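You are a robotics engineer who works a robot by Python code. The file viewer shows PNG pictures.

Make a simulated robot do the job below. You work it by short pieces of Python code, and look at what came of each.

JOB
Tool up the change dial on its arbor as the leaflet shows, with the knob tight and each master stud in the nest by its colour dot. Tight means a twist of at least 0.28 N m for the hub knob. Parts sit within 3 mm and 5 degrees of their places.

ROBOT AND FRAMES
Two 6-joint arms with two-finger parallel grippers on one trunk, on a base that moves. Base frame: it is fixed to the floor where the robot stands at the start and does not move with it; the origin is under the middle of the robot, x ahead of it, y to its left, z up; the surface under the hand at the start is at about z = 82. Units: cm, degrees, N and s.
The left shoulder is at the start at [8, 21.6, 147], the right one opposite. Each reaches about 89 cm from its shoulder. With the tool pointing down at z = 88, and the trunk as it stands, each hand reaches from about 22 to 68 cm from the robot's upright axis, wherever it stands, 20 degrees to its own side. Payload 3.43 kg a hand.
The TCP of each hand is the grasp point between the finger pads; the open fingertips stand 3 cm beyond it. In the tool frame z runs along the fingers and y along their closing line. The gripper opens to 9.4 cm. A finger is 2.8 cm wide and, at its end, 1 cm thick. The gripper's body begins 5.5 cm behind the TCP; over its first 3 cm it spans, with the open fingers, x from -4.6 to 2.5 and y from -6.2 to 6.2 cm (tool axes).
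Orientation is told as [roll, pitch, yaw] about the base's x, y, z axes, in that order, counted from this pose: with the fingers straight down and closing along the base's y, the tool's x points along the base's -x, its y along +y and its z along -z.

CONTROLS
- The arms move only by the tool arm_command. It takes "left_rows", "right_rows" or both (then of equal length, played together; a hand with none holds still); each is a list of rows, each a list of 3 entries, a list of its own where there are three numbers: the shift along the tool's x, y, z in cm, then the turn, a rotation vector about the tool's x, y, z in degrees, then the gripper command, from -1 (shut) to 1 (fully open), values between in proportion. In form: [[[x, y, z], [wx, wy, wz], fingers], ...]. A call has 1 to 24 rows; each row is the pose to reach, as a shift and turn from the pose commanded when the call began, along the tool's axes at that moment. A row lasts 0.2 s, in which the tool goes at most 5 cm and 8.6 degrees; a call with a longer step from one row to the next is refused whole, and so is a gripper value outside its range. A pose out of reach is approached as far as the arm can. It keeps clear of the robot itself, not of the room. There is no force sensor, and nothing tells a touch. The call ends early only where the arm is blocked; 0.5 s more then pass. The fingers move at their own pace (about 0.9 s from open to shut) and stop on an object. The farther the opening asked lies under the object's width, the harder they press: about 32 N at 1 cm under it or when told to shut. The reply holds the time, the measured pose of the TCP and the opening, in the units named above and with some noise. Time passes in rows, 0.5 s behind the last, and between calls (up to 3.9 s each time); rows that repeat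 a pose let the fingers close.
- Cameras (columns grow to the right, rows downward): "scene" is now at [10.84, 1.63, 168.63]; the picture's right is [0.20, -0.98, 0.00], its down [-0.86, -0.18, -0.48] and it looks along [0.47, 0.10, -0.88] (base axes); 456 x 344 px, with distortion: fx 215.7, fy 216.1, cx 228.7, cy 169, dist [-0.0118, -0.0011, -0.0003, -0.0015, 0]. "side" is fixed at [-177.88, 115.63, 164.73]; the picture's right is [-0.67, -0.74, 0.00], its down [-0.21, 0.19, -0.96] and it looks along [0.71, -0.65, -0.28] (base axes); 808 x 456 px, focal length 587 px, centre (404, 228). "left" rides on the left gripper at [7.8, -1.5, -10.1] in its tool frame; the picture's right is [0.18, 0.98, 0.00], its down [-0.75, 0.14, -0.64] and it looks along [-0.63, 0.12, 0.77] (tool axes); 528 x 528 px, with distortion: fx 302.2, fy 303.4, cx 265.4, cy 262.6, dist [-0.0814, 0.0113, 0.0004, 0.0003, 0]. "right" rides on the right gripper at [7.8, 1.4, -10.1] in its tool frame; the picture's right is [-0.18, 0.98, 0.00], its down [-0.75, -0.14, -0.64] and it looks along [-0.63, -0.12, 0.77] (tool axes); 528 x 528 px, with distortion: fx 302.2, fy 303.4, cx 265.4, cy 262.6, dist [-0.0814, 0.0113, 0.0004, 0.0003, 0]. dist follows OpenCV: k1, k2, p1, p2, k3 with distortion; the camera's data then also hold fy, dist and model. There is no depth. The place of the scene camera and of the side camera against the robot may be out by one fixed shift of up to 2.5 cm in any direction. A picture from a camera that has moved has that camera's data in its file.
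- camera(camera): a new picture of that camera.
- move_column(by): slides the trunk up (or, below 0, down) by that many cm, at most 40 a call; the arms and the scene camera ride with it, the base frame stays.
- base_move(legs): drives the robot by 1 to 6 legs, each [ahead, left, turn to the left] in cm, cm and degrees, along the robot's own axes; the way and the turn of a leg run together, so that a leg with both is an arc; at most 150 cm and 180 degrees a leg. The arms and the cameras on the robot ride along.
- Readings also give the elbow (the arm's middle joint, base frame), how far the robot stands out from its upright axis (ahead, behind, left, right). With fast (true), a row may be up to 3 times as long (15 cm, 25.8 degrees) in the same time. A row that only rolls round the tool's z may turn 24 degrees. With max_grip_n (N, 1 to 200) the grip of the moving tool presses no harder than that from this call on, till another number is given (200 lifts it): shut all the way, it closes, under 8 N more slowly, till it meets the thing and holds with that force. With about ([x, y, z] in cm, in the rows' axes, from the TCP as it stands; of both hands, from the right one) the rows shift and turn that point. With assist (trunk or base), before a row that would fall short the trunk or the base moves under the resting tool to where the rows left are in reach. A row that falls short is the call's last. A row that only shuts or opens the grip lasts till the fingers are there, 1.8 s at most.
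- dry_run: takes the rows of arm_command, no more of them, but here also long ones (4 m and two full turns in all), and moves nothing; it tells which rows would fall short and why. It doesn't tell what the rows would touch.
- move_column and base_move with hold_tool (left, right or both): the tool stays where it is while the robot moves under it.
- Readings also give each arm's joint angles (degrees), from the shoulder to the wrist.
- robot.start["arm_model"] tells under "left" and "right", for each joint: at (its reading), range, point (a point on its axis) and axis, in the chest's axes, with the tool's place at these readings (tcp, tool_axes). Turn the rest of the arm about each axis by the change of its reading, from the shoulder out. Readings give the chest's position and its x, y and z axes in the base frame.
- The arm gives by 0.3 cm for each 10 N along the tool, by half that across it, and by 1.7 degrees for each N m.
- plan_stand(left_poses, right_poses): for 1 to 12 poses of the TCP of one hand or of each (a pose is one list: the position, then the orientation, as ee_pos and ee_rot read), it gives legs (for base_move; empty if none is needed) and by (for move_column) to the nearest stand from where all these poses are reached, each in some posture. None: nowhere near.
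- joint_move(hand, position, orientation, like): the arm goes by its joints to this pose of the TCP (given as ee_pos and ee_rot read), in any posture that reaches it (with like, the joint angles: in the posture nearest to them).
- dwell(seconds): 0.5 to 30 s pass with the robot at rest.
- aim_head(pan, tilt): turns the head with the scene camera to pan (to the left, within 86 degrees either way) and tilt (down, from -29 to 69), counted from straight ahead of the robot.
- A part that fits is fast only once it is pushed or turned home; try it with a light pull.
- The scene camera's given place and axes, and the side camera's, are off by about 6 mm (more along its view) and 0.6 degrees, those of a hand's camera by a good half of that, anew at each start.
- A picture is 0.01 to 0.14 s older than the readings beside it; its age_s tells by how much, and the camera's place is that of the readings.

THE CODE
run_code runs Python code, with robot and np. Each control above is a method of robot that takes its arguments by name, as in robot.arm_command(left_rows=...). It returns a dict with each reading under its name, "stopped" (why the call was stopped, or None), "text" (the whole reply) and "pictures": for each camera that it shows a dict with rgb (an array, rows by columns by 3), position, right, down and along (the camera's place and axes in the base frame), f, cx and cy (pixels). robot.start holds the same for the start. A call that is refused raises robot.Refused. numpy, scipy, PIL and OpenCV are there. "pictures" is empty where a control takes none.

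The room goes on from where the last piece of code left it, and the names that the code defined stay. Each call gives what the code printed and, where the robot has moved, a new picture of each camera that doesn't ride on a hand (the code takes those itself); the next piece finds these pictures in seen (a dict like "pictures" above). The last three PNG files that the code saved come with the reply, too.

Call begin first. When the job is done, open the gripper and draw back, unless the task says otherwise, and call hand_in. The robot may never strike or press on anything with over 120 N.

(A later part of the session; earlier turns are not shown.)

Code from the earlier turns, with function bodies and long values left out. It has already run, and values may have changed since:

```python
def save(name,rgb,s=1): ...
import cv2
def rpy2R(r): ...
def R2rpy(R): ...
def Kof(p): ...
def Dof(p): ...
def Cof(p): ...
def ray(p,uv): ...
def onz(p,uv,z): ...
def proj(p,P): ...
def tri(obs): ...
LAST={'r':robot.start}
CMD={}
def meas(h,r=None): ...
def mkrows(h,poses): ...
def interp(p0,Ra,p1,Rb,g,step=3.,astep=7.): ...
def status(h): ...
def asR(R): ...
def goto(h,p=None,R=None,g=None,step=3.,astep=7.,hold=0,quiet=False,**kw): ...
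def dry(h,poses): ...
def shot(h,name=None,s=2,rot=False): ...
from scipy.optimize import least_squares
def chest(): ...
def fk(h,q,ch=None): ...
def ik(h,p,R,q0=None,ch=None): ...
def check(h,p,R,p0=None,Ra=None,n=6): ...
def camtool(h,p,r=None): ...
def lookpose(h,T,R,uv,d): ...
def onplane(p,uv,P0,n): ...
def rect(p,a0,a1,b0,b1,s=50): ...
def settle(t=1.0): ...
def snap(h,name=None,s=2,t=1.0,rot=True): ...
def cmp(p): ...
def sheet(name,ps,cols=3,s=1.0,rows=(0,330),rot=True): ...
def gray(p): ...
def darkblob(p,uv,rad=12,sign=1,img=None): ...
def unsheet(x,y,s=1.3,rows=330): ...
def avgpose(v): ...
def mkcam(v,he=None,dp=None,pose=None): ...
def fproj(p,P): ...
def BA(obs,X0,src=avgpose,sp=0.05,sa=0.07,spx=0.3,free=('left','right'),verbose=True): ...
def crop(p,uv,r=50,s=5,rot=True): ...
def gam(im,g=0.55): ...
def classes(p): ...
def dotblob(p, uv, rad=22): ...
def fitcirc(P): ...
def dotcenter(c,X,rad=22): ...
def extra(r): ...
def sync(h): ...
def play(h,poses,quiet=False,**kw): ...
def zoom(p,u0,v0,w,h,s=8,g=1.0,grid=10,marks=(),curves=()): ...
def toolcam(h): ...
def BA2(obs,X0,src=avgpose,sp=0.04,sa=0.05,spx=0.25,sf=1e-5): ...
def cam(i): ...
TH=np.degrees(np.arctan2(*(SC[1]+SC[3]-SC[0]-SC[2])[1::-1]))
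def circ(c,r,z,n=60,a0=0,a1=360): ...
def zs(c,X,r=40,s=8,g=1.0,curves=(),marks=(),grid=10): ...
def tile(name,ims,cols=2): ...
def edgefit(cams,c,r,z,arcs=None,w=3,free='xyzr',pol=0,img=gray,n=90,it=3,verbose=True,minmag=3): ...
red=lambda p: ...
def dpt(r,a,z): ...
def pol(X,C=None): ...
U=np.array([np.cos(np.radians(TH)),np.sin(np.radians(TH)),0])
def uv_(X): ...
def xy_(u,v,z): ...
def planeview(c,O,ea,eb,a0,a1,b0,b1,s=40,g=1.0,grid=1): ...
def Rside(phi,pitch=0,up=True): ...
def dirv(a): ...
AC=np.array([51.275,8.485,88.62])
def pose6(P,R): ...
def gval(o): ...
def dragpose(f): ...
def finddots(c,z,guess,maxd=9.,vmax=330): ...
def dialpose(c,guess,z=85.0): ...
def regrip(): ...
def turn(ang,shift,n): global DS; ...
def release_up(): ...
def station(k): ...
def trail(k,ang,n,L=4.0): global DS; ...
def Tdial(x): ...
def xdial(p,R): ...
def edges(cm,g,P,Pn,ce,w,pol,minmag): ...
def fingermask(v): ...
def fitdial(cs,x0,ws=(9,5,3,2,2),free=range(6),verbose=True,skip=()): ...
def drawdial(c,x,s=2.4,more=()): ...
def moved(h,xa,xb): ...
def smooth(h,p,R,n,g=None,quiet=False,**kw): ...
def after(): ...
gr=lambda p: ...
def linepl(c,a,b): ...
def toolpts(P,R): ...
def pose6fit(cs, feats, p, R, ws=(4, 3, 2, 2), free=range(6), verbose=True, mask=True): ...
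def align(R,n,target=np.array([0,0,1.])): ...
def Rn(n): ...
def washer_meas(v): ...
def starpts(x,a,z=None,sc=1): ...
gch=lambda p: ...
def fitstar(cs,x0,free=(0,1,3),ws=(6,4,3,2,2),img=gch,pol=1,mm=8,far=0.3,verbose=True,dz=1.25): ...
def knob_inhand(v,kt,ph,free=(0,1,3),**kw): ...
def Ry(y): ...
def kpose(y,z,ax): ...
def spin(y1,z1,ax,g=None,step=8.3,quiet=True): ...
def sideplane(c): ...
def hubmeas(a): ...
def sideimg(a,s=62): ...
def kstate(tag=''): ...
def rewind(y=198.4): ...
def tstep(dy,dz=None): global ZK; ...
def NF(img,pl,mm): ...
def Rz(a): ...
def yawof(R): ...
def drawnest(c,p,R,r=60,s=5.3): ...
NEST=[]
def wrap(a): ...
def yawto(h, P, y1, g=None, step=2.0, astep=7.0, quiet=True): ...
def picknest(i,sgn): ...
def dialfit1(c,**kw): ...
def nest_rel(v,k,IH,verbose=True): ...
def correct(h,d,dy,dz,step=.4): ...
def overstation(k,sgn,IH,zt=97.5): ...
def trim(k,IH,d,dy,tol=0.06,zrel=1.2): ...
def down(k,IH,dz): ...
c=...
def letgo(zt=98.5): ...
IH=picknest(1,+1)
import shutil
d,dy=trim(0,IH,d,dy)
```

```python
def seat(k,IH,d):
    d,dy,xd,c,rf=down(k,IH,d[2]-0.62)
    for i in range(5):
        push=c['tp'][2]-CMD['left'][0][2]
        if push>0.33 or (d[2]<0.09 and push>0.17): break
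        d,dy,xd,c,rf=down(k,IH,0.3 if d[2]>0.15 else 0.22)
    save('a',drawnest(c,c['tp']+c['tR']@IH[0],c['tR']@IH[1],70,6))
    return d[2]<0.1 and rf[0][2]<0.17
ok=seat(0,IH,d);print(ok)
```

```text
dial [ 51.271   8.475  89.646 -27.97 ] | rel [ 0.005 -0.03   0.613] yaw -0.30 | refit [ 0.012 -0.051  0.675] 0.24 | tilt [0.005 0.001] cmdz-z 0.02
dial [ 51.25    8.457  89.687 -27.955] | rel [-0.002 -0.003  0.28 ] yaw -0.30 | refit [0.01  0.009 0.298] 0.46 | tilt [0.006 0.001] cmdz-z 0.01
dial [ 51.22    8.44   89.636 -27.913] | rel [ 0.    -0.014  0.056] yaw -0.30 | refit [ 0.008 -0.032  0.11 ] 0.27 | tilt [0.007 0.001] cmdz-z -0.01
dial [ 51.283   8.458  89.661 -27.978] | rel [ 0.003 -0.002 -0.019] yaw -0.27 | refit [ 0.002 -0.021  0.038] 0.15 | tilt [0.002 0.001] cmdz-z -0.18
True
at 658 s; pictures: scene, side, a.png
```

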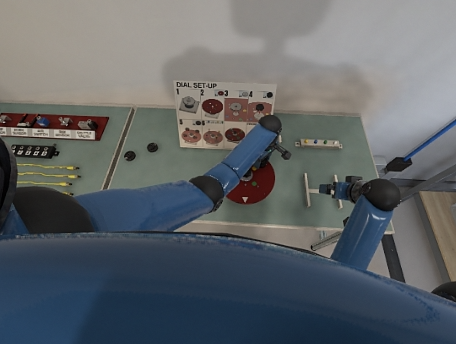

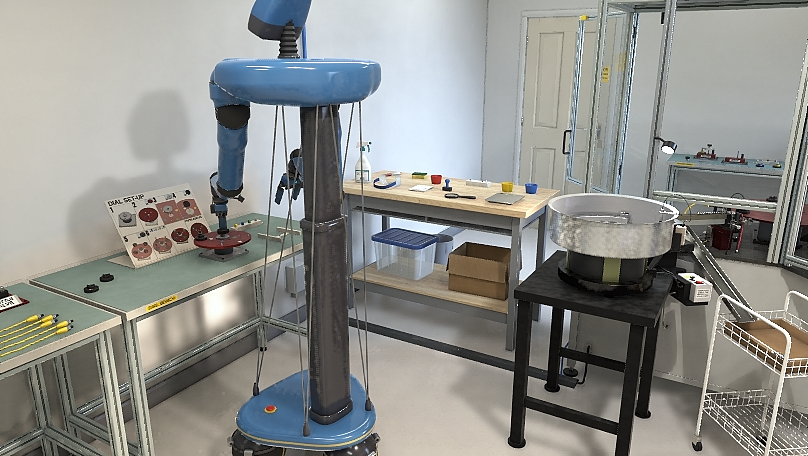

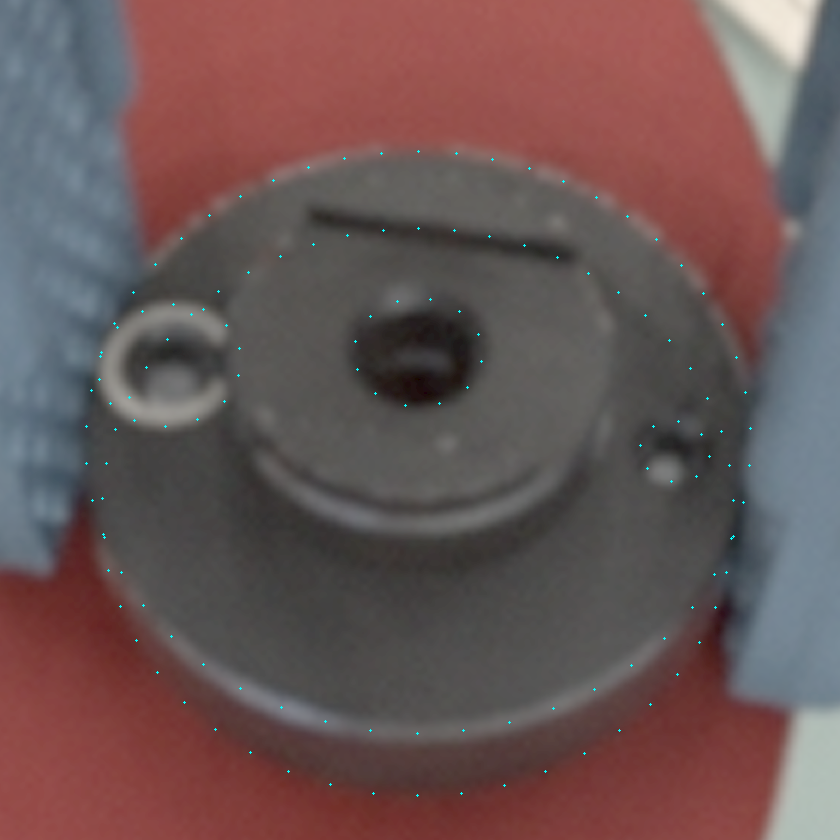

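```python
def column(by):
    r=robot.move_column(by=by,hold_tool='both');LAST['r']=r
    if extra(r) or r['stopped']: print(extra(r),r['stopped'])
    settle()
    for h in('left','right'):
        e=meas(h)[0]-CMD[h][0];print(h,'err after column',e);sync(h)
def farnest(i,sgn):
    p,R=NEST[i];y=yawof(R)-90*sgn
    yawto('left',np.array([47,40,98.5]),y,g=gval(7.2))
    yawto('left',np.array([p[0],p[1],93.]),y)
    column(-6)
    IH=picknest(i,sgn);shutil.copy('a.png','b.png')
    goto('left',[p[0],p[1],93.],step=1.2,quiet=True);column(6)
    yawto('left',np.array([47,40,97.5]),y)
    return IH
letgo()
IH=farnest(3,+1)
d,dy=overstation(1,+1,IH,98.6)
d,dy=trim(1,IH,d,dy)
```

```text
left err after column [0.053 0.111 0.14 ]
right err after column [-0.013 -0.074 -0.162]
fit [45.852 63.37  82.03 ] normal [0. 0. 1.] yaw 164.71 n [21, 41, 21, 15] med 0.25
off [0.125 0.207 0.   ]
left t 678.3 pos [45.82 63.57 85.25] rot [0.1, -0.1, 74.7] open 4.96 err [-0.107  0.076 -0.11 ] aerr [ 0.12  0.07 -0.01] q [40.5, 40.6, 0.0, 37.9, -0.2, -78.3, 25.6] stopped None
fit [45.788 63.42  82.03 ] normal [0. 0. 1.] yaw 165.14 n [20, 23, 8, 7] med 0.23
in hand [ 0.117 -0.008  3.279] [0.009 1.    0.001] [-0.003  0.001 -1.   ]
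lifted  [ 0.065 -0.009  3.409] [-0.004  1.     0.001] open 4.96
left err after column [-0.027 -0.139 -0.03 ]
right err after column [-0.016 -0.014 -0.02 ]
dial [ 51.276   8.446  89.631 -27.935] | rel [-0.233  0.103  2.161] yaw 0.40 | refit [-0.239  0.098  2.141] -0.05 | tilt [-0.003  0.001] cmdz-z 0.03
dial [ 51.236   8.412  89.65  -28.027] | rel [ 0.018 -0.06   1.213] yaw -0.14 | refit [-0.032 -0.055  1.26 ] -0.66 | tilt [-0.002  0.   ] cmdz-z 0.10
dial [ 51.233   8.41   89.648 -28.079] | rel [ 0.032 -0.063  1.215] yaw -0.08 | refit [-0.005 -0.057  1.249] -0.45 | tilt [-0.002  0.   ] cmdz-z 0.09
dial [ 51.274   8.397  89.622 -27.936] | rel [0.002 0.035 1.208] yaw -0.21 | refit [-0.034  0.038  1.239] -0.70 | tilt [-0.002  0.   ] cmdz-z 0.11
at 700 s; pictures: scene, side, b.png, a.png
```

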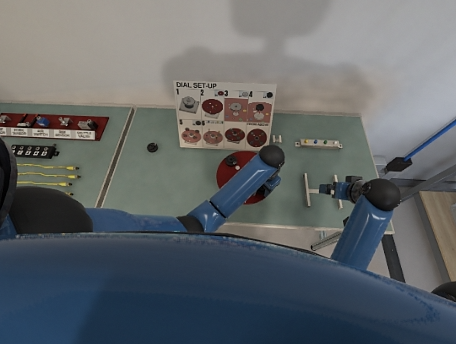

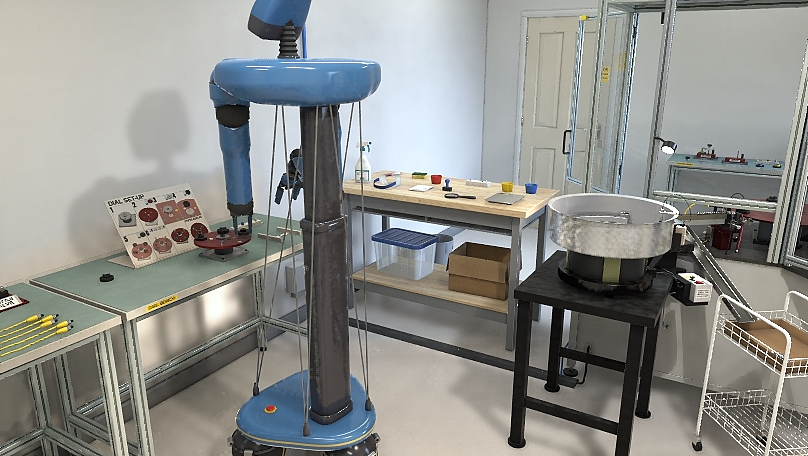

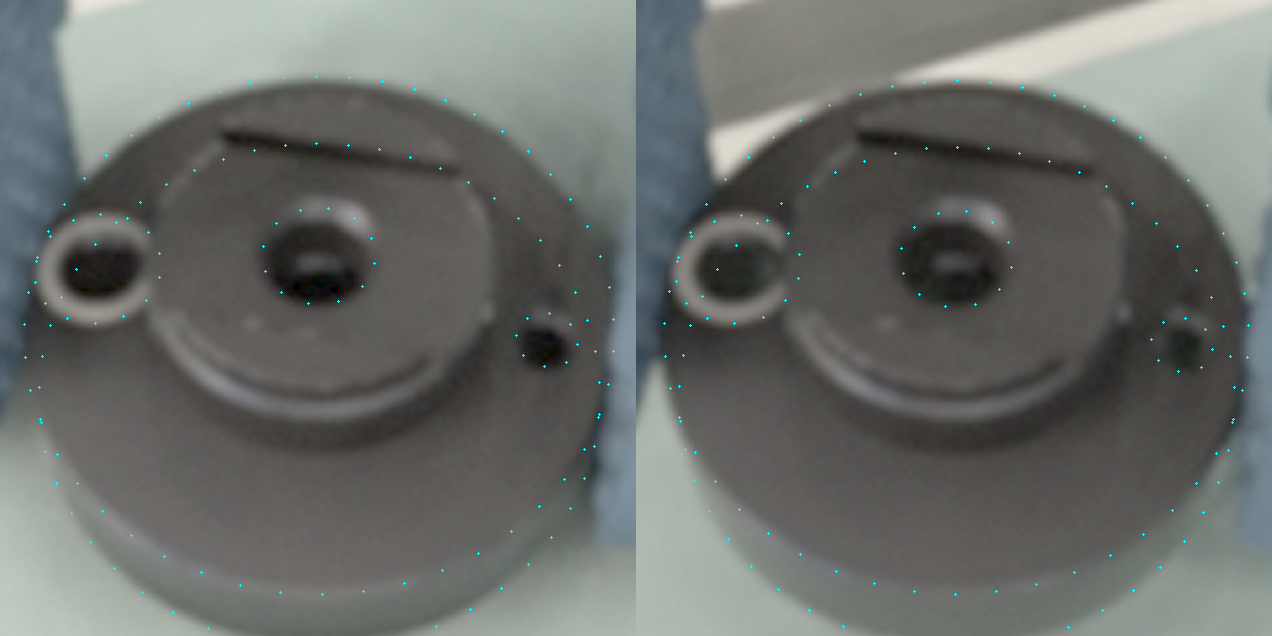

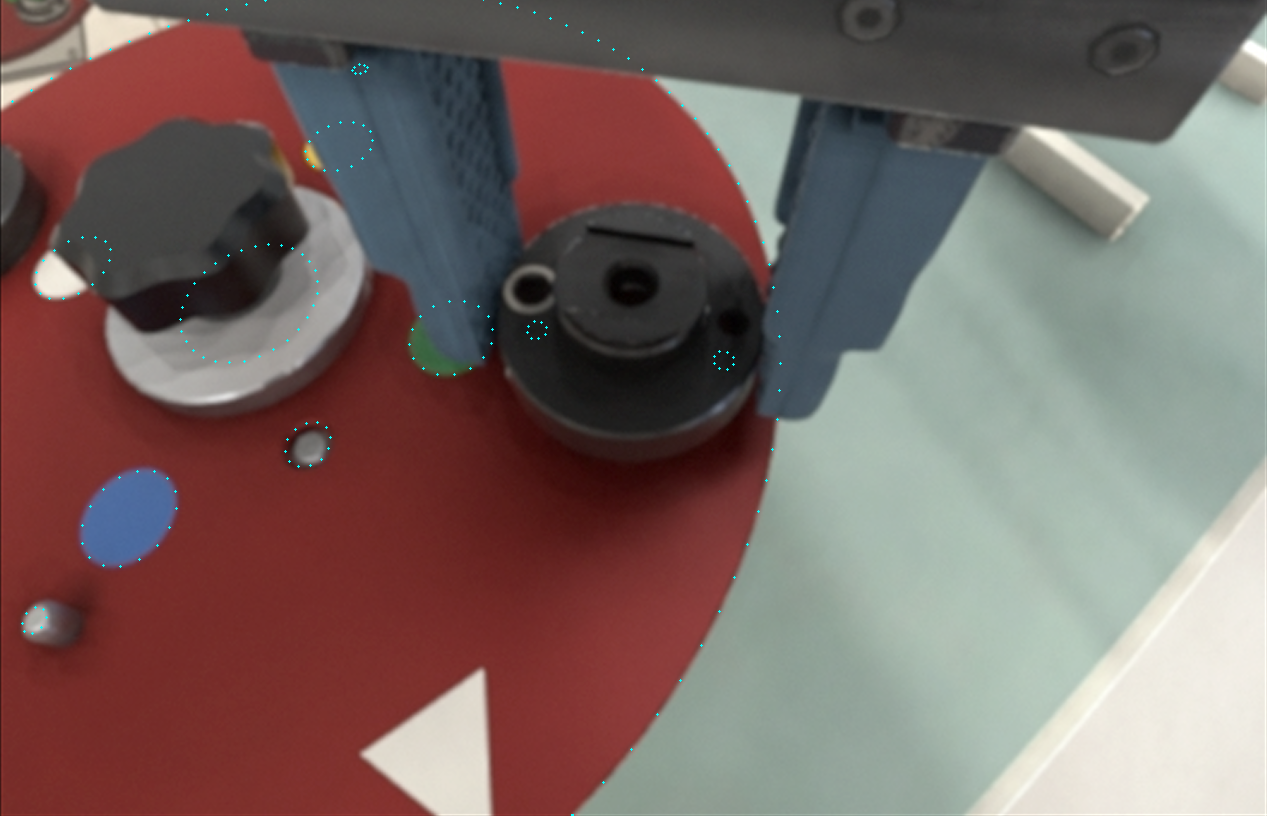

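```python
ok=seat(1,IH,d);print(ok)
```

```text
dial [ 51.248   8.451  89.65  -27.86 ] | rel [-0.031  0.054  0.705] yaw -0.21 | refit [-0.082  0.068  0.758] -0.76 | tilt [-0. -0.] cmdz-z -0.00
dial [ 51.276   8.494  89.656 -27.885] | rel [-0.023  0.05   0.246] yaw -0.14 | refit [-0.044  0.045  0.257] -0.42 | tilt [0.005 0.   ] cmdz-z 0.15
dial [ 51.213   8.466  89.676 -27.77 ] | rel [-0.054  0.06   0.045] yaw -0.30 | refit [-0.093  0.07   0.082] -0.75 | tilt [0.003 0.002] cmdz-z 0.03
dial [ 51.216   8.442  89.667 -27.885] | rel [-0.041  0.054  0.043] yaw -0.15 | refit [-0.091  0.064  0.096] -0.70 | tilt [ 0.002 -0.001] cmdz-z -0.18
True
at 706 s; pictures: scene, side, a.png
```

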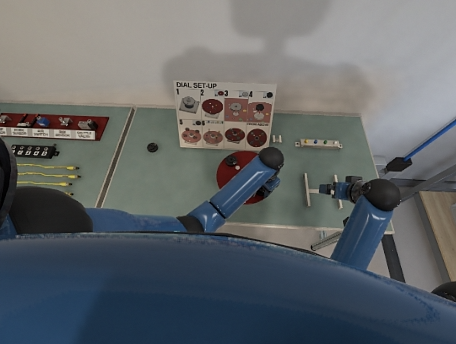

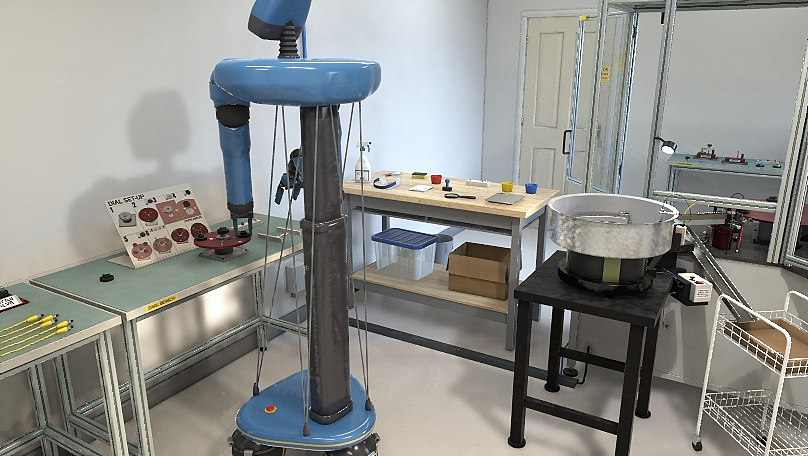

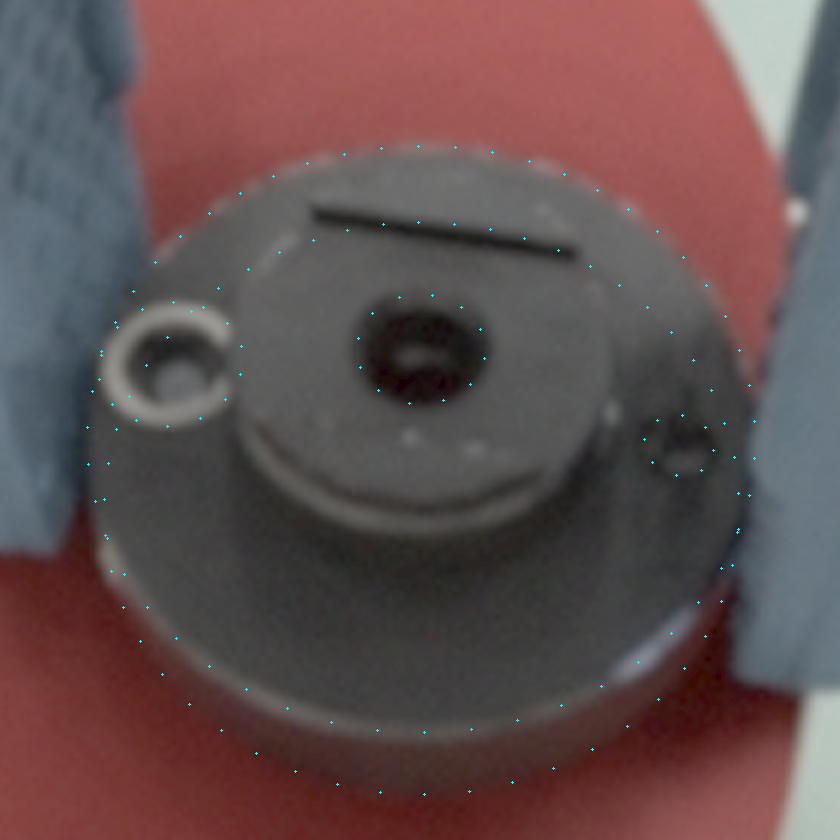

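```python
letgo()
IH=farnest(2,-1)
d,dy=overstation(2,-1,IH,98.0)
d,dy=trim(2,IH,d,dy)
```

```text
left err after column [-0.091  0.03  -0.22 ]
right err after column [-0.03   0.084  0.047]
fit [53.576 55.75  82.03 ] normal [0. 0. 1.] yaw -17.31 n [21, 40, 24, 16] med 0.14
off [-0.026  0.085 -0.   ]
left t 726.4 pos [53.66 55.79 85.33] rot [0.2, 0.2, 73.1] open 4.95 err [ 0.099 -0.011 -0.03 ] aerr [-0.13  0.25  0.41] q [29.4, 42.4, 0.0, 34.4, 0.0, -77.1, 35.1] stopped None
fit [53.644 55.748 82.03 ] normal [0. 0. 1.] yaw -17.48 n [20, 23, 14, 11] med 0.24
in hand [-0.039 -0.014  3.312] [ 0.009 -1.    -0.002] [ 0.004  0.002 -1.   ]
lifted  [-0.074 -0.007  3.385] [ 0.004 -1.    -0.002] open 4.95
left err after column [ 0.019 -0.06  -0.09 ]
right err after column [ 0.109  0.025 -0.099]
dial [ 51.258   8.433  89.591 -28.091] | rel [-0.142  0.137  2.188] yaw -0.57 | refit [-0.145  0.153  2.175] -0.47 | tilt [-0.009 -0.001] cmdz-z 0.04
dial [ 51.168   8.52   89.617 -28.023] | rel [-0.042 -0.03   1.241] yaw -0.14 | refit [0.038 0.14  1.031] -1.79 | tilt [-0.007 -0.002] cmdz-z 0.07
at 743 s; pictures: scene, side, b.png, a.png
```

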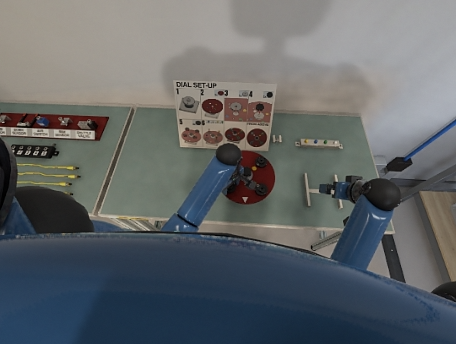

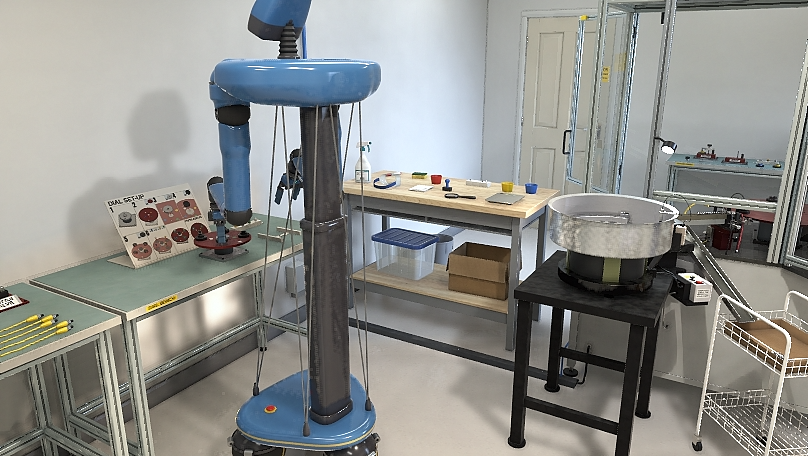

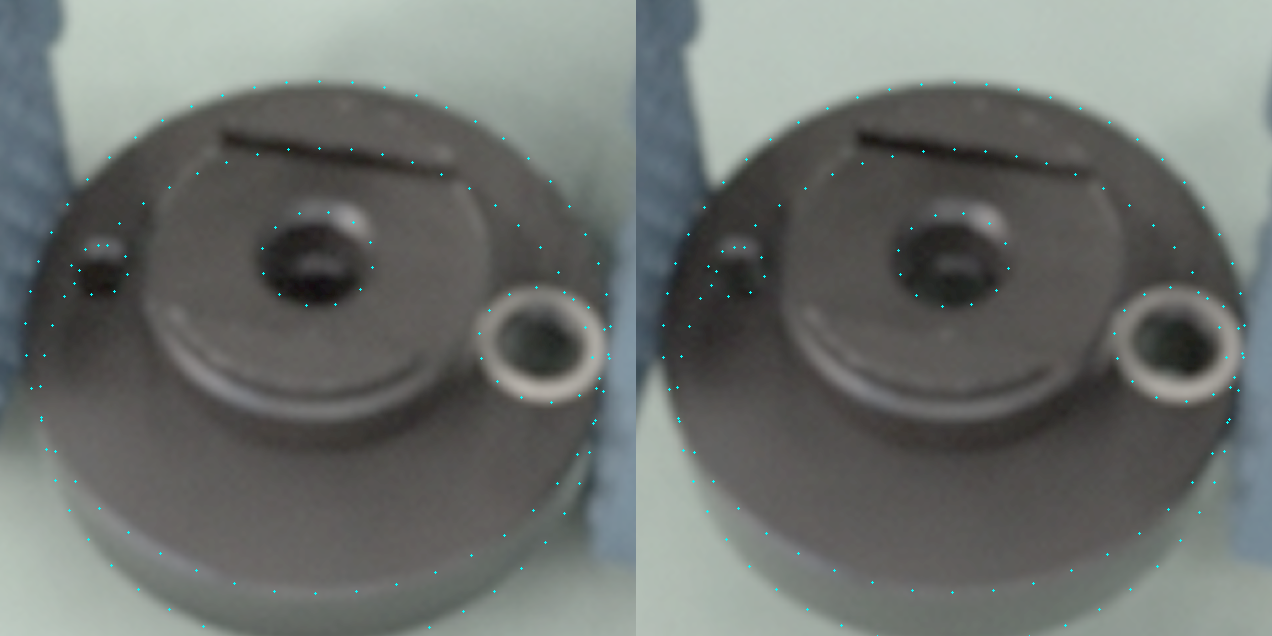

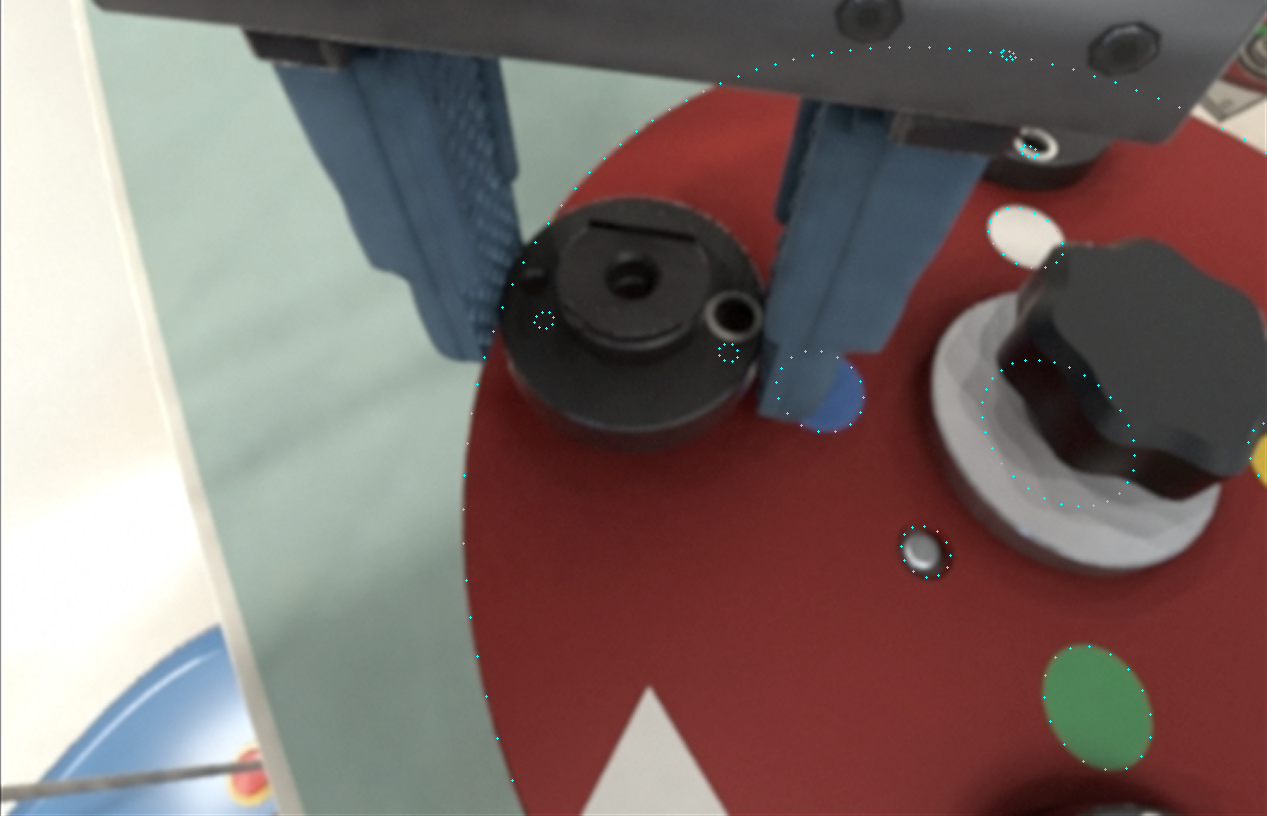

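```python
ok=seat(2,IH,d);print(ok)
```

```text
dial [ 51.173   8.493  89.672 -28.033] | rel [0.019 0.013 0.724] yaw -0.15 | refit [0.067 0.136 0.577] -1.20 | tilt [-0.008 -0.001] cmdz-z -0.09
dial [ 51.228   8.495  89.679 -28.165] | rel [ 0.011 -0.024  0.344] yaw -0.00 | refit [0.033 0.033 0.286] -0.45 | tilt [-0.007 -0.002] cmdz-z -0.01
dial [ 51.251   8.503  89.656 -28.072] | rel [ 0.031 -0.025  0.095] yaw -0.07 | refit [0.036 0.03  0.039] -0.23 | tilt [-0.008 -0.001] cmdz-z -0.04
dial [ 51.218   8.493  89.621 -27.998] | rel [ 0.028 -0.031  0.064] yaw -0.19 | refit [ 0.03  -0.005  0.052] -0.27 | tilt [-0.006 -0.002] cmdz-z -0.19
True
at 749 s; pictures: scene, side, a.png
```

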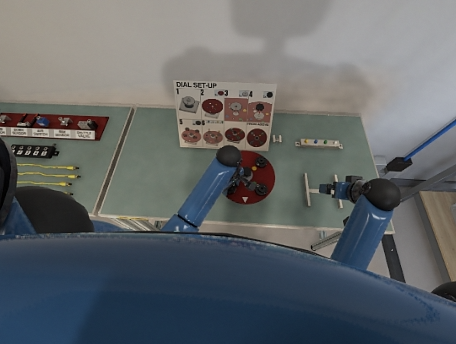

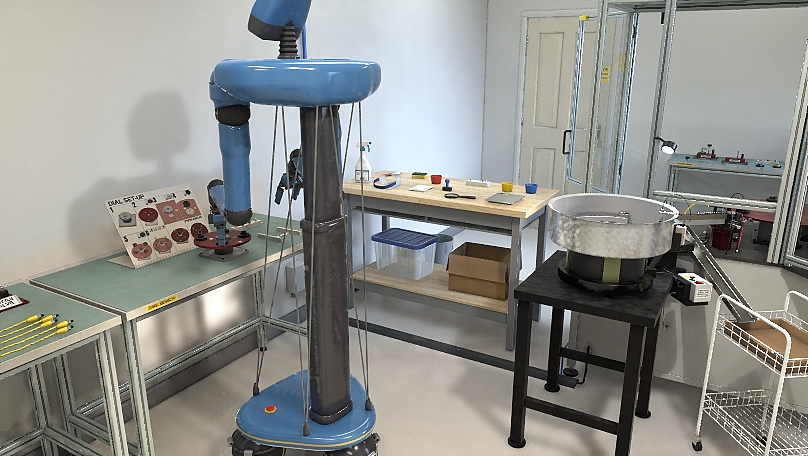

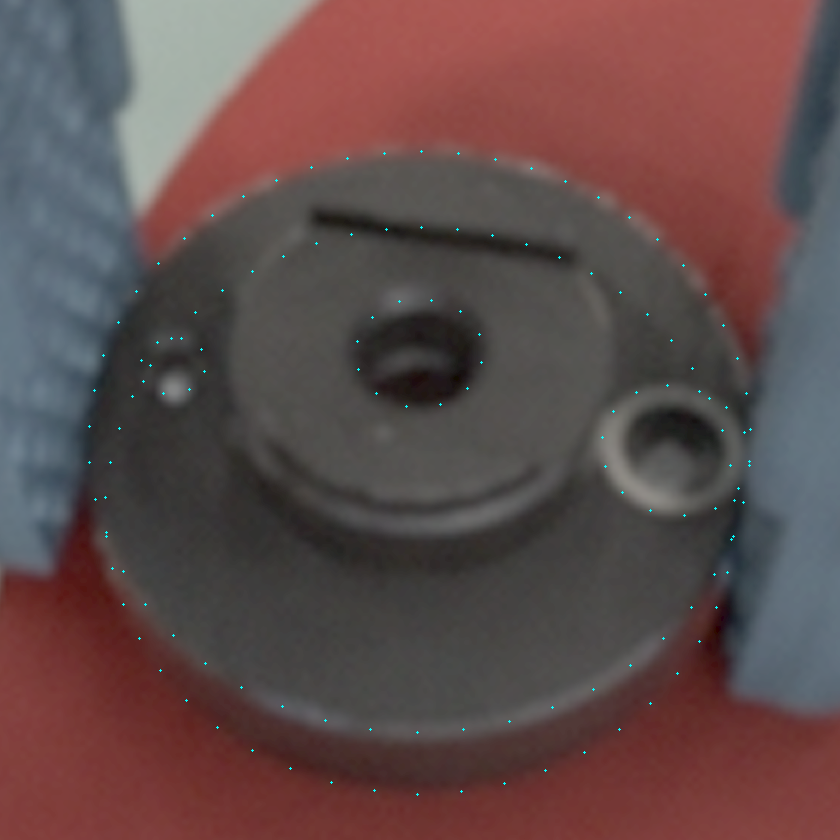

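```python
letgo()
rpy=[0,-20,0];P=lookpose('left',[AC[0],AC[1],90],rpy,(265,135),29);print(P,check('left',P,rpy))
goto('left',P,rpy,g=1,step=1.5,astep=3,quiet=True)
v=snap('left');c=mkcam(v);xd=dialfit1(c)
for k in range(4):
    a=xd[5]-90*k;T=xd[:3]+8.8*dirv(a);p,R=pose6fit([c],NF(red,1,8),T,Rz(a+180),free=[0,1,5],ws=(3,2,2),verbose=False);print(k,p-T,wrap(yawof(R)-a-180))
save('a',v['rgb'][::-1,::-1][180:],2.4)
goto('left',[42,32,104],[0,-25,10],step=2,astep=4,quiet=True)
tgt=xy_(3,-12,0);b=np.array(LAST['r']['robot x, y, heading']);dd=Rz(-b[2])@(tgt-[b[0],b[1],0]);print(dd)
r=robot.base_move(legs=[[float(dd[0]),float(dd[1]),0],[0,0,float(41.7-b[2])]]);LAST['r']=r;print(extra(r),r['stopped']);after()
```

```text
[ 44.685   8.397 106.342] (array([ -31.2,   -0.6,    0. ,  125.4,   -7.9, -106.1,   19.2]), 0, 3.5)
dial [ 51.181   8.395  89.62   -0.136   0.402 -28.157] n [18, 24, 24, 24, 94, 3] med 0.25
0 [0.034 0.009 0.   ] -0.943539430831521
1 [ 0.052 -0.005  0.   ] 0.7127840242796708
2 [ 0.02  -0.002  0.   ] -0.8580817308210271
3 [ 0.046 -0.016  0.   ] 1.107486953038972
[ 0.906 -8.99   0.   ]
[] None
base [6.22, -10.83, 41.6] chest [6.21, -10.7, 146.65] L [19.0, 38.61, 103.87] [-0.1, -25.1, 43.1] R [55.9, -3.54, 103.79] [0.3, -24.9, 45.4]
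at 765 s; pictures: scene, side, a.png
```

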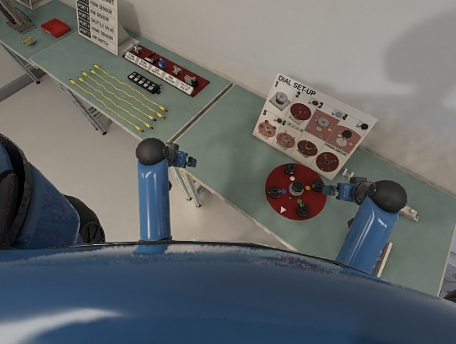

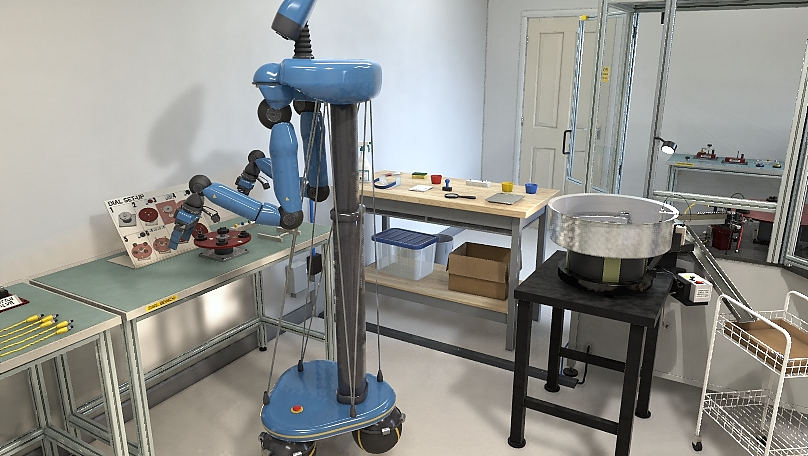

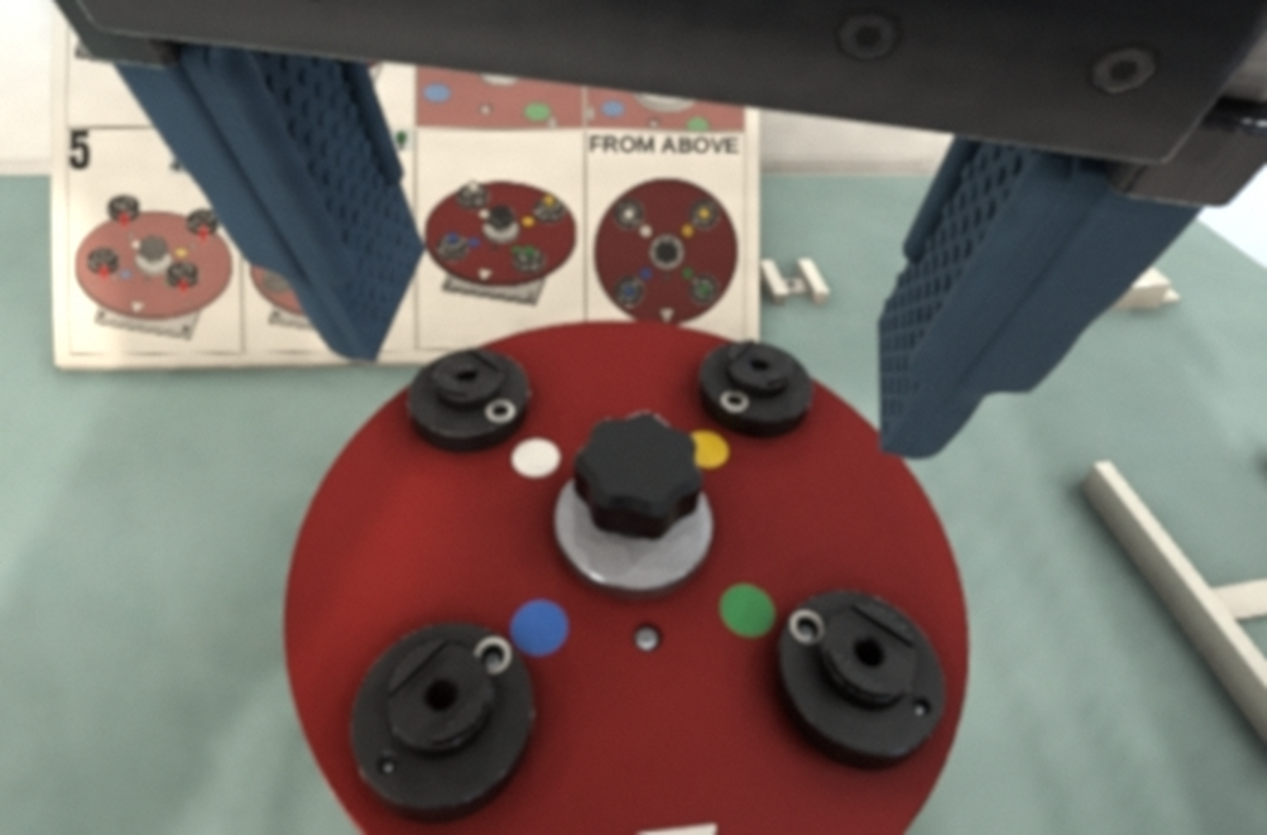

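```python
goto('right',xy_(62,-36,97),[0,-20,25],step=2,astep=4,quiet=True)
column(-7)
RK=xy_(74.7,-41.5,85);ps=[]
for rpy,uv,d in[([0,-35,25],(265,150),22),([0,-5,25],(265,110),21),([0,-3,105],(265,110),21)]:
    P=lookpose('right',RK,rpy,uv,d);c=check('right',P,rpy);print(uv_(P),c);assert c[2]>1 and c[1]<0.05
    goto('right',P,rpy,step=1.2,astep=3,quiet=True);p=snap('right');cmp(p);ps.append(p)
sheet('a',ps,2,1.3)
save('b',zoom(ps[0],140,90,260,120,5,0.9,10))
```

```text
left err after column [-0.032  0.07  -0.004]
right err after column [-0.086  0.292 -0.08 ]
[ 69.11 -42.36  94.  ] (array([ 47.9,  10.1,   0. ,  97.5,  17.6, -77.2, -30.2]), 0, 18.7)
192 cam [0.22 0.15 0.18] [-0.21  0.14 -0.16] ee [0.01 0.06 0.12] [-0.2   0.24  0.14] fk [ 0.07 -0.01  0.23] [-0.23  0.14 -0.01] chest [  6.17 -10.62 139.73]
[ 76.89 -41.7   95.56] (array([ 39.2,  39. ,   0. ,  61.4,   1.9, -95.8, -22. ]), 0, 19.2)
193 cam [-0.08  0.02  0.01] [-0.21 -0.29 -0.07] ee [-0.15 -0.03 -0.  ] [-0.14 -0.4  -0.13] fk [-0.11 -0.11  0.02] [-0.18 -0.27 -0.02] chest [  6.18 -10.63 139.73]
[ 75.29 -39.01  95.48] (array([  37.3,   38.3,    0. ,   62.5,    3. , -101.4,  -99.8]), 0, 13.6)
194 cam [ 0.04 -0.05  0.01] [-0.17  0.15 -0.28] ee [ 0.19 -0.11 -0.01] [-0.15  0.17 -0.39] fk [ 0.09 -0.11  0.03] [-0.11  0.19 -0.3 ] chest [  6.19 -10.62 139.73]
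at 785 s; pictures: scene, side, a.png, b.png
```

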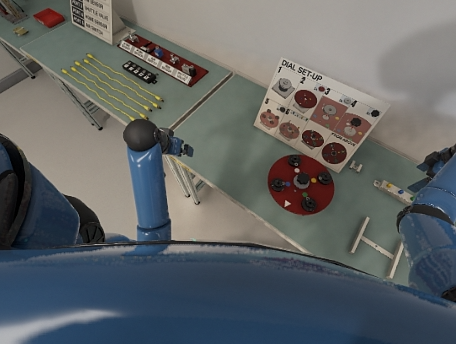

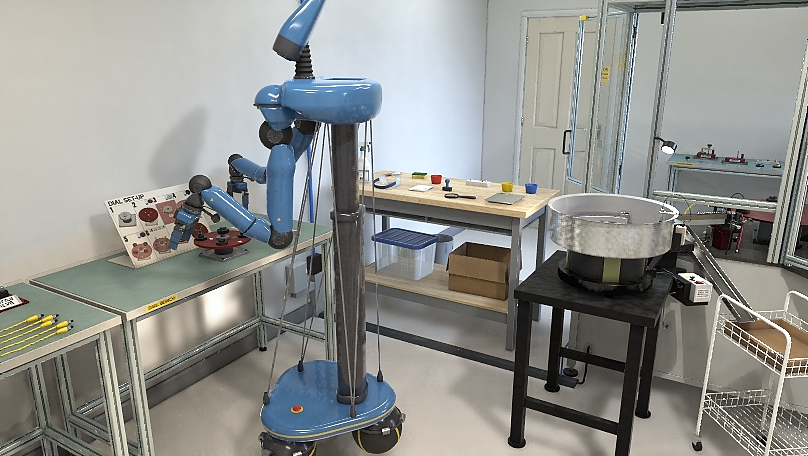

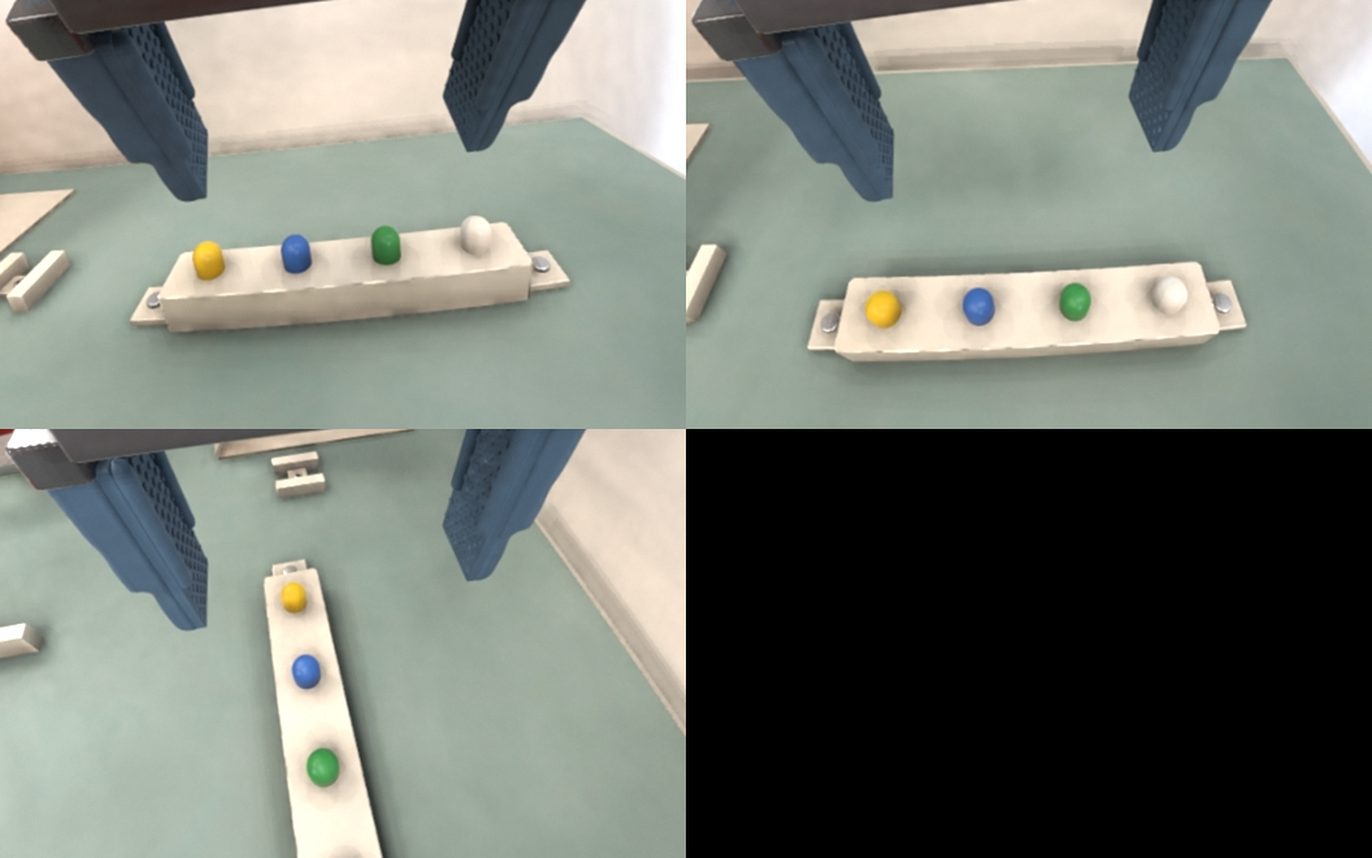

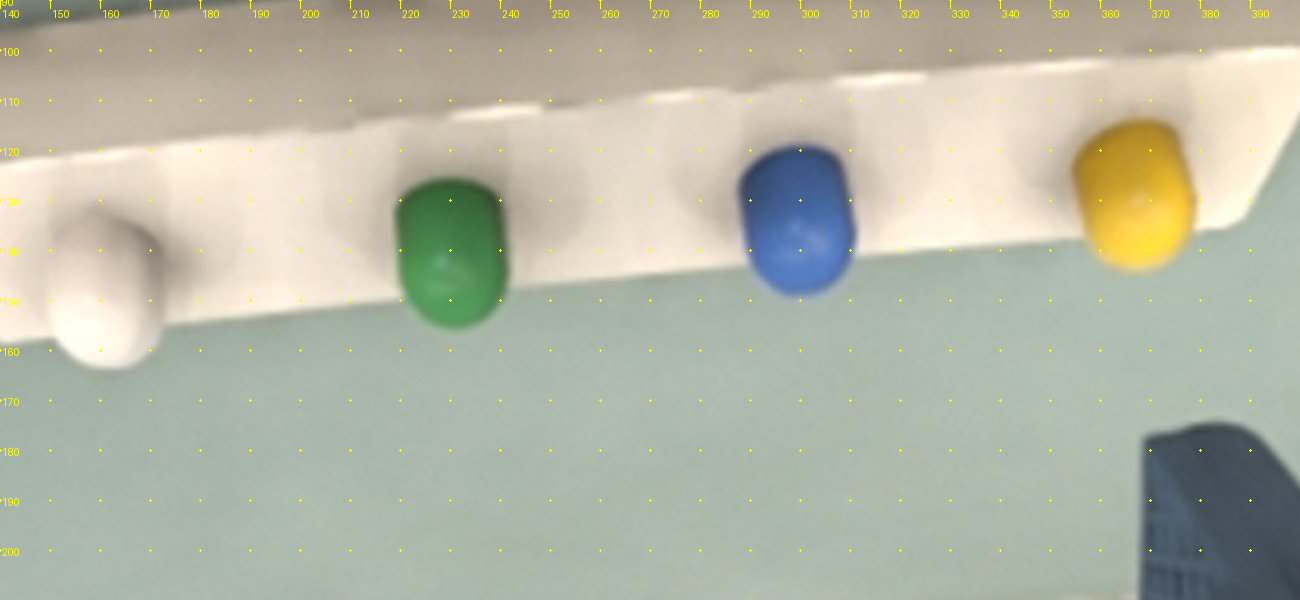

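```python
def headpts(x):  # x: cx,cy,z0,r,hc,hd
    a=np.radians(np.arange(0,360,5.));out=[]
    prof=[(x[3]-.04,0),(x[3],.04)]+[(x[3]*np.cos(t),x[4]+x[5]*np.sin(t)) for t in np.radians(np.arange(0,90,7.5))]
    return np.vstack([np.c_[x[0]+r*np.cos(a),x[1]+r*np.sin(a),np.full(len(a),x[2]+z)] for r,z in prof])
DIRS=np.c_[np.cos(np.radians(np.arange(0,360,7.5))),np.sin(np.radians(np.arange(0,360,7.5)))]
def support(c,x):
    uv=fproj(c,headpts(x));s=uv@DIRS.T;return s.max(0),uv[s.argmax(0)]
def fithead(cs,x0,free=(0,1),ws=(5,3,2,2),verbose=True,mask=True,mm=12):
    x=np.array(x0,float);free=list(free);ims=[np.asarray(c['rgb']).astype(np.float32) for c in cs];ms=[fingermask(c) if mask else np.zeros((528,528)) for c in cs]
    for w in ws:
        data=[]
        for c,im,m in zip(cs,ims,ms):
            h,uv=support(c,x);s=np.arange(-w-.5,w+.51,.25);pts=(uv[:,None]+s[None,:,None]*DIRS[:,None]).astype(np.float32)
            pr=cv2.remap(im,pts[...,0],pts[...,1],cv2.INTER_CUBIC);g=np.linalg.norm(pr[:,4:]-pr[:,:-4],axis=2);k=g.argmax(1)
            e=uv+s[k+2][:,None]*DIRS;ei=np.clip(e.round().astype(int),0,527)
            ok=(k>0)&(k<g.shape[1]-1)&(g.max(1)>mm)&(m[ei[:,1],ei[:,0]]==0)&(uv>5).all(1)&(uv<522).all(1)
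            data.append((c,ok,h+s[k+2]))
        def f(y):
            xx=x.copy();xx[free]=y;return np.concatenate([(support(c,xx)[0]-hh)[ok] for c,ok,hh in data])
        s_=least_squares(f,x[free],loss='cauchy',f_scale=.4 if w<4 else 1.5,diff_step=1e-5);x[free]=s_.x
    if verbose: print('head',x,[int(d[1].sum()) for d in data],np.median(np.abs(s_.fun)).round(2))
    return x
cs=[cam(i) for i in(192,193,194)]
pk={0:[(208,260),(883,309),(294,597)],2:[(296,253),(979,306),(306,671)],1:[(386,245),(1075,301),(323,767)],3:[(477,235),(1170,295)]}
HEAD={}
for k in(2,1,0,3):
    X=tri([(c,unsheet(*p)) for c,p in zip(cs,pk[k])])[0]
    if k!=3: HEAD[k]=fithead(cs,[X[0],X[1],X[2]-.85,.75,1.0,.75],free=range(6))
    else: HEAD[k]=fithead(cs[:2],np.r_[X[:2],HEAD[2][2:]],free=(0,1),ws=(3,2,2),mm=8)
    print(k,uv_(HEAD[k][:3]))
tile('a',[zoom(c,*(proj(c,HEAD[k][:3]+[0,0,.8]).round()-22),44,44,7,0.9,0,curves=[support(c,HEAD[k])[1]]) for c in cs[:2] for k in range(4)],4)
```

```text
head [ 81.772 -16.561  84.16    0.726   0.765   0.875] [48, 48, 48] 0.24
2 [ 73.55 -39.39  84.16]
head [ 83.066 -20.891  84.165   0.726   0.79    0.834] [48, 48, 48] 0.25
1 [ 73.54 -43.9   84.17]
head [ 80.475 -12.23   84.149   0.732   0.632   1.05 ] [48, 48, 48] 0.26
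0 [ 73.56 -34.86  84.15]
head [ 84.373 -25.149  84.16    0.726   0.765   0.875] [44, 34] 0.51
3 [ 73.57 -48.36  84.16]
at 785 s; pictures: a.png
```

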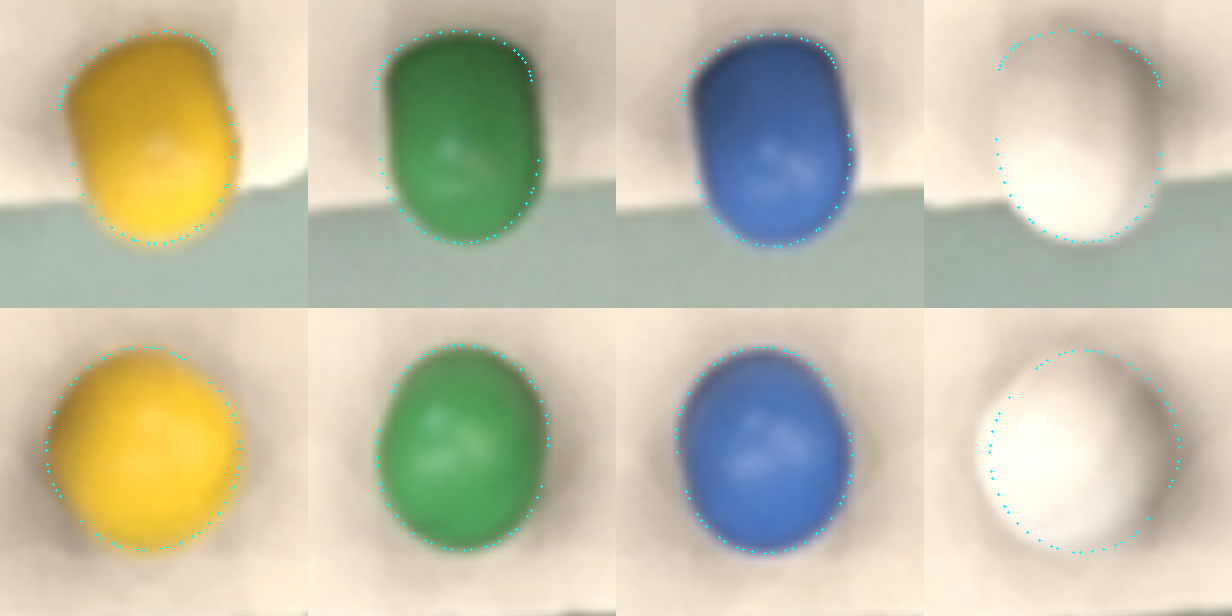

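```python
HM=np.array([.728,.8,.83])
for k,vv in((0,-34.87),(2,-39.38),(1,-43.90),(3,-48.41)): HEAD[k]=np.r_[xy_(73.55,vv,84.16),HM]
def pickstud(k):
    x=HEAD[k];y=TH
    yawto('right',np.array([x[0],x[1],max(92.,CMD['right'][0][2])]),y,g=gval(3.6))
    goto('right',[x[0],x[1],90.0],step=1,quiet=True)
    v=snap('right');c=mkcam(v);x1=fithead([c],x,ws=(4,3,2,2),mm=10);off=(CMD['right'][0]-c['tp']);print('off',off,'d',x1[:2]-x[:2])
    x1[:2]=x[:2]+np.clip(x1[:2]-x[:2],-.12,.12)
    goto('right',np.array([x1[0],x1[1],87.54])+off*[.7,.7,.5],g=gval(2.8),step=.6,hold=1,quiet=True)
    goto('right',g=gval(1.6),hold=2,quiet=True);goto('right',g=gval(0.8),hold=3)
    v0=snap('right');c0=mkcam(v0);x0=fithead([c0],x1,ws=(4,3,2,2),mm=10);st=c0['tR'].T@(x0[:3]-c0['tp']);print('in hand',st)
    goto('right',CMD['right'][0]+[0,0,2.2],step=.3,quiet=True);goto('right',CMD['right'][0]+[0,0,2.5],step=1,quiet=True)
    goto('right',CMD['right'][0]-6*U,step=1.2)
    v=snap('right');tile('a',[zoom(q,235,160,70,90,8,0.8,10)[::-1,::-1] for q in(v0,v)])
    return st,v
ST,v=pickstud(0)
```

```text
head [ 80.554 -12.245  84.16    0.728   0.8     0.83 ] [46] 0.24
off [-0.105  0.045 -0.034] d [ 0.082 -0.008]
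right t 795.0 pos [ 80.5  -12.21  87.45] rot [-0.2, 0.1, 16.7] open 1.33 err [ 0.019  0.003 -0.073] aerr [-0.22  0.04 -0.02] q [32.3, 33.4, 0.0, 56.9, -0.3, -90.5, -7.0] stopped None
head [ 80.476 -12.221  84.16    0.728   0.8     0.83 ] [14] 0.21
in hand [0.042 0.039 3.299]
right t 800.5 pos [ 74.77 -14.05  92.19] rot [-0.2, 0.1, 16.7] open 1.33 err [ 0.036 -0.111 -0.033] aerr [-0.22  0.04 -0.02] q [33.2, 22.5, 0.0, 83.3, -0.2, -106.0, -8.0] stopped None
at 802 s; pictures: scene, side, a.png
```

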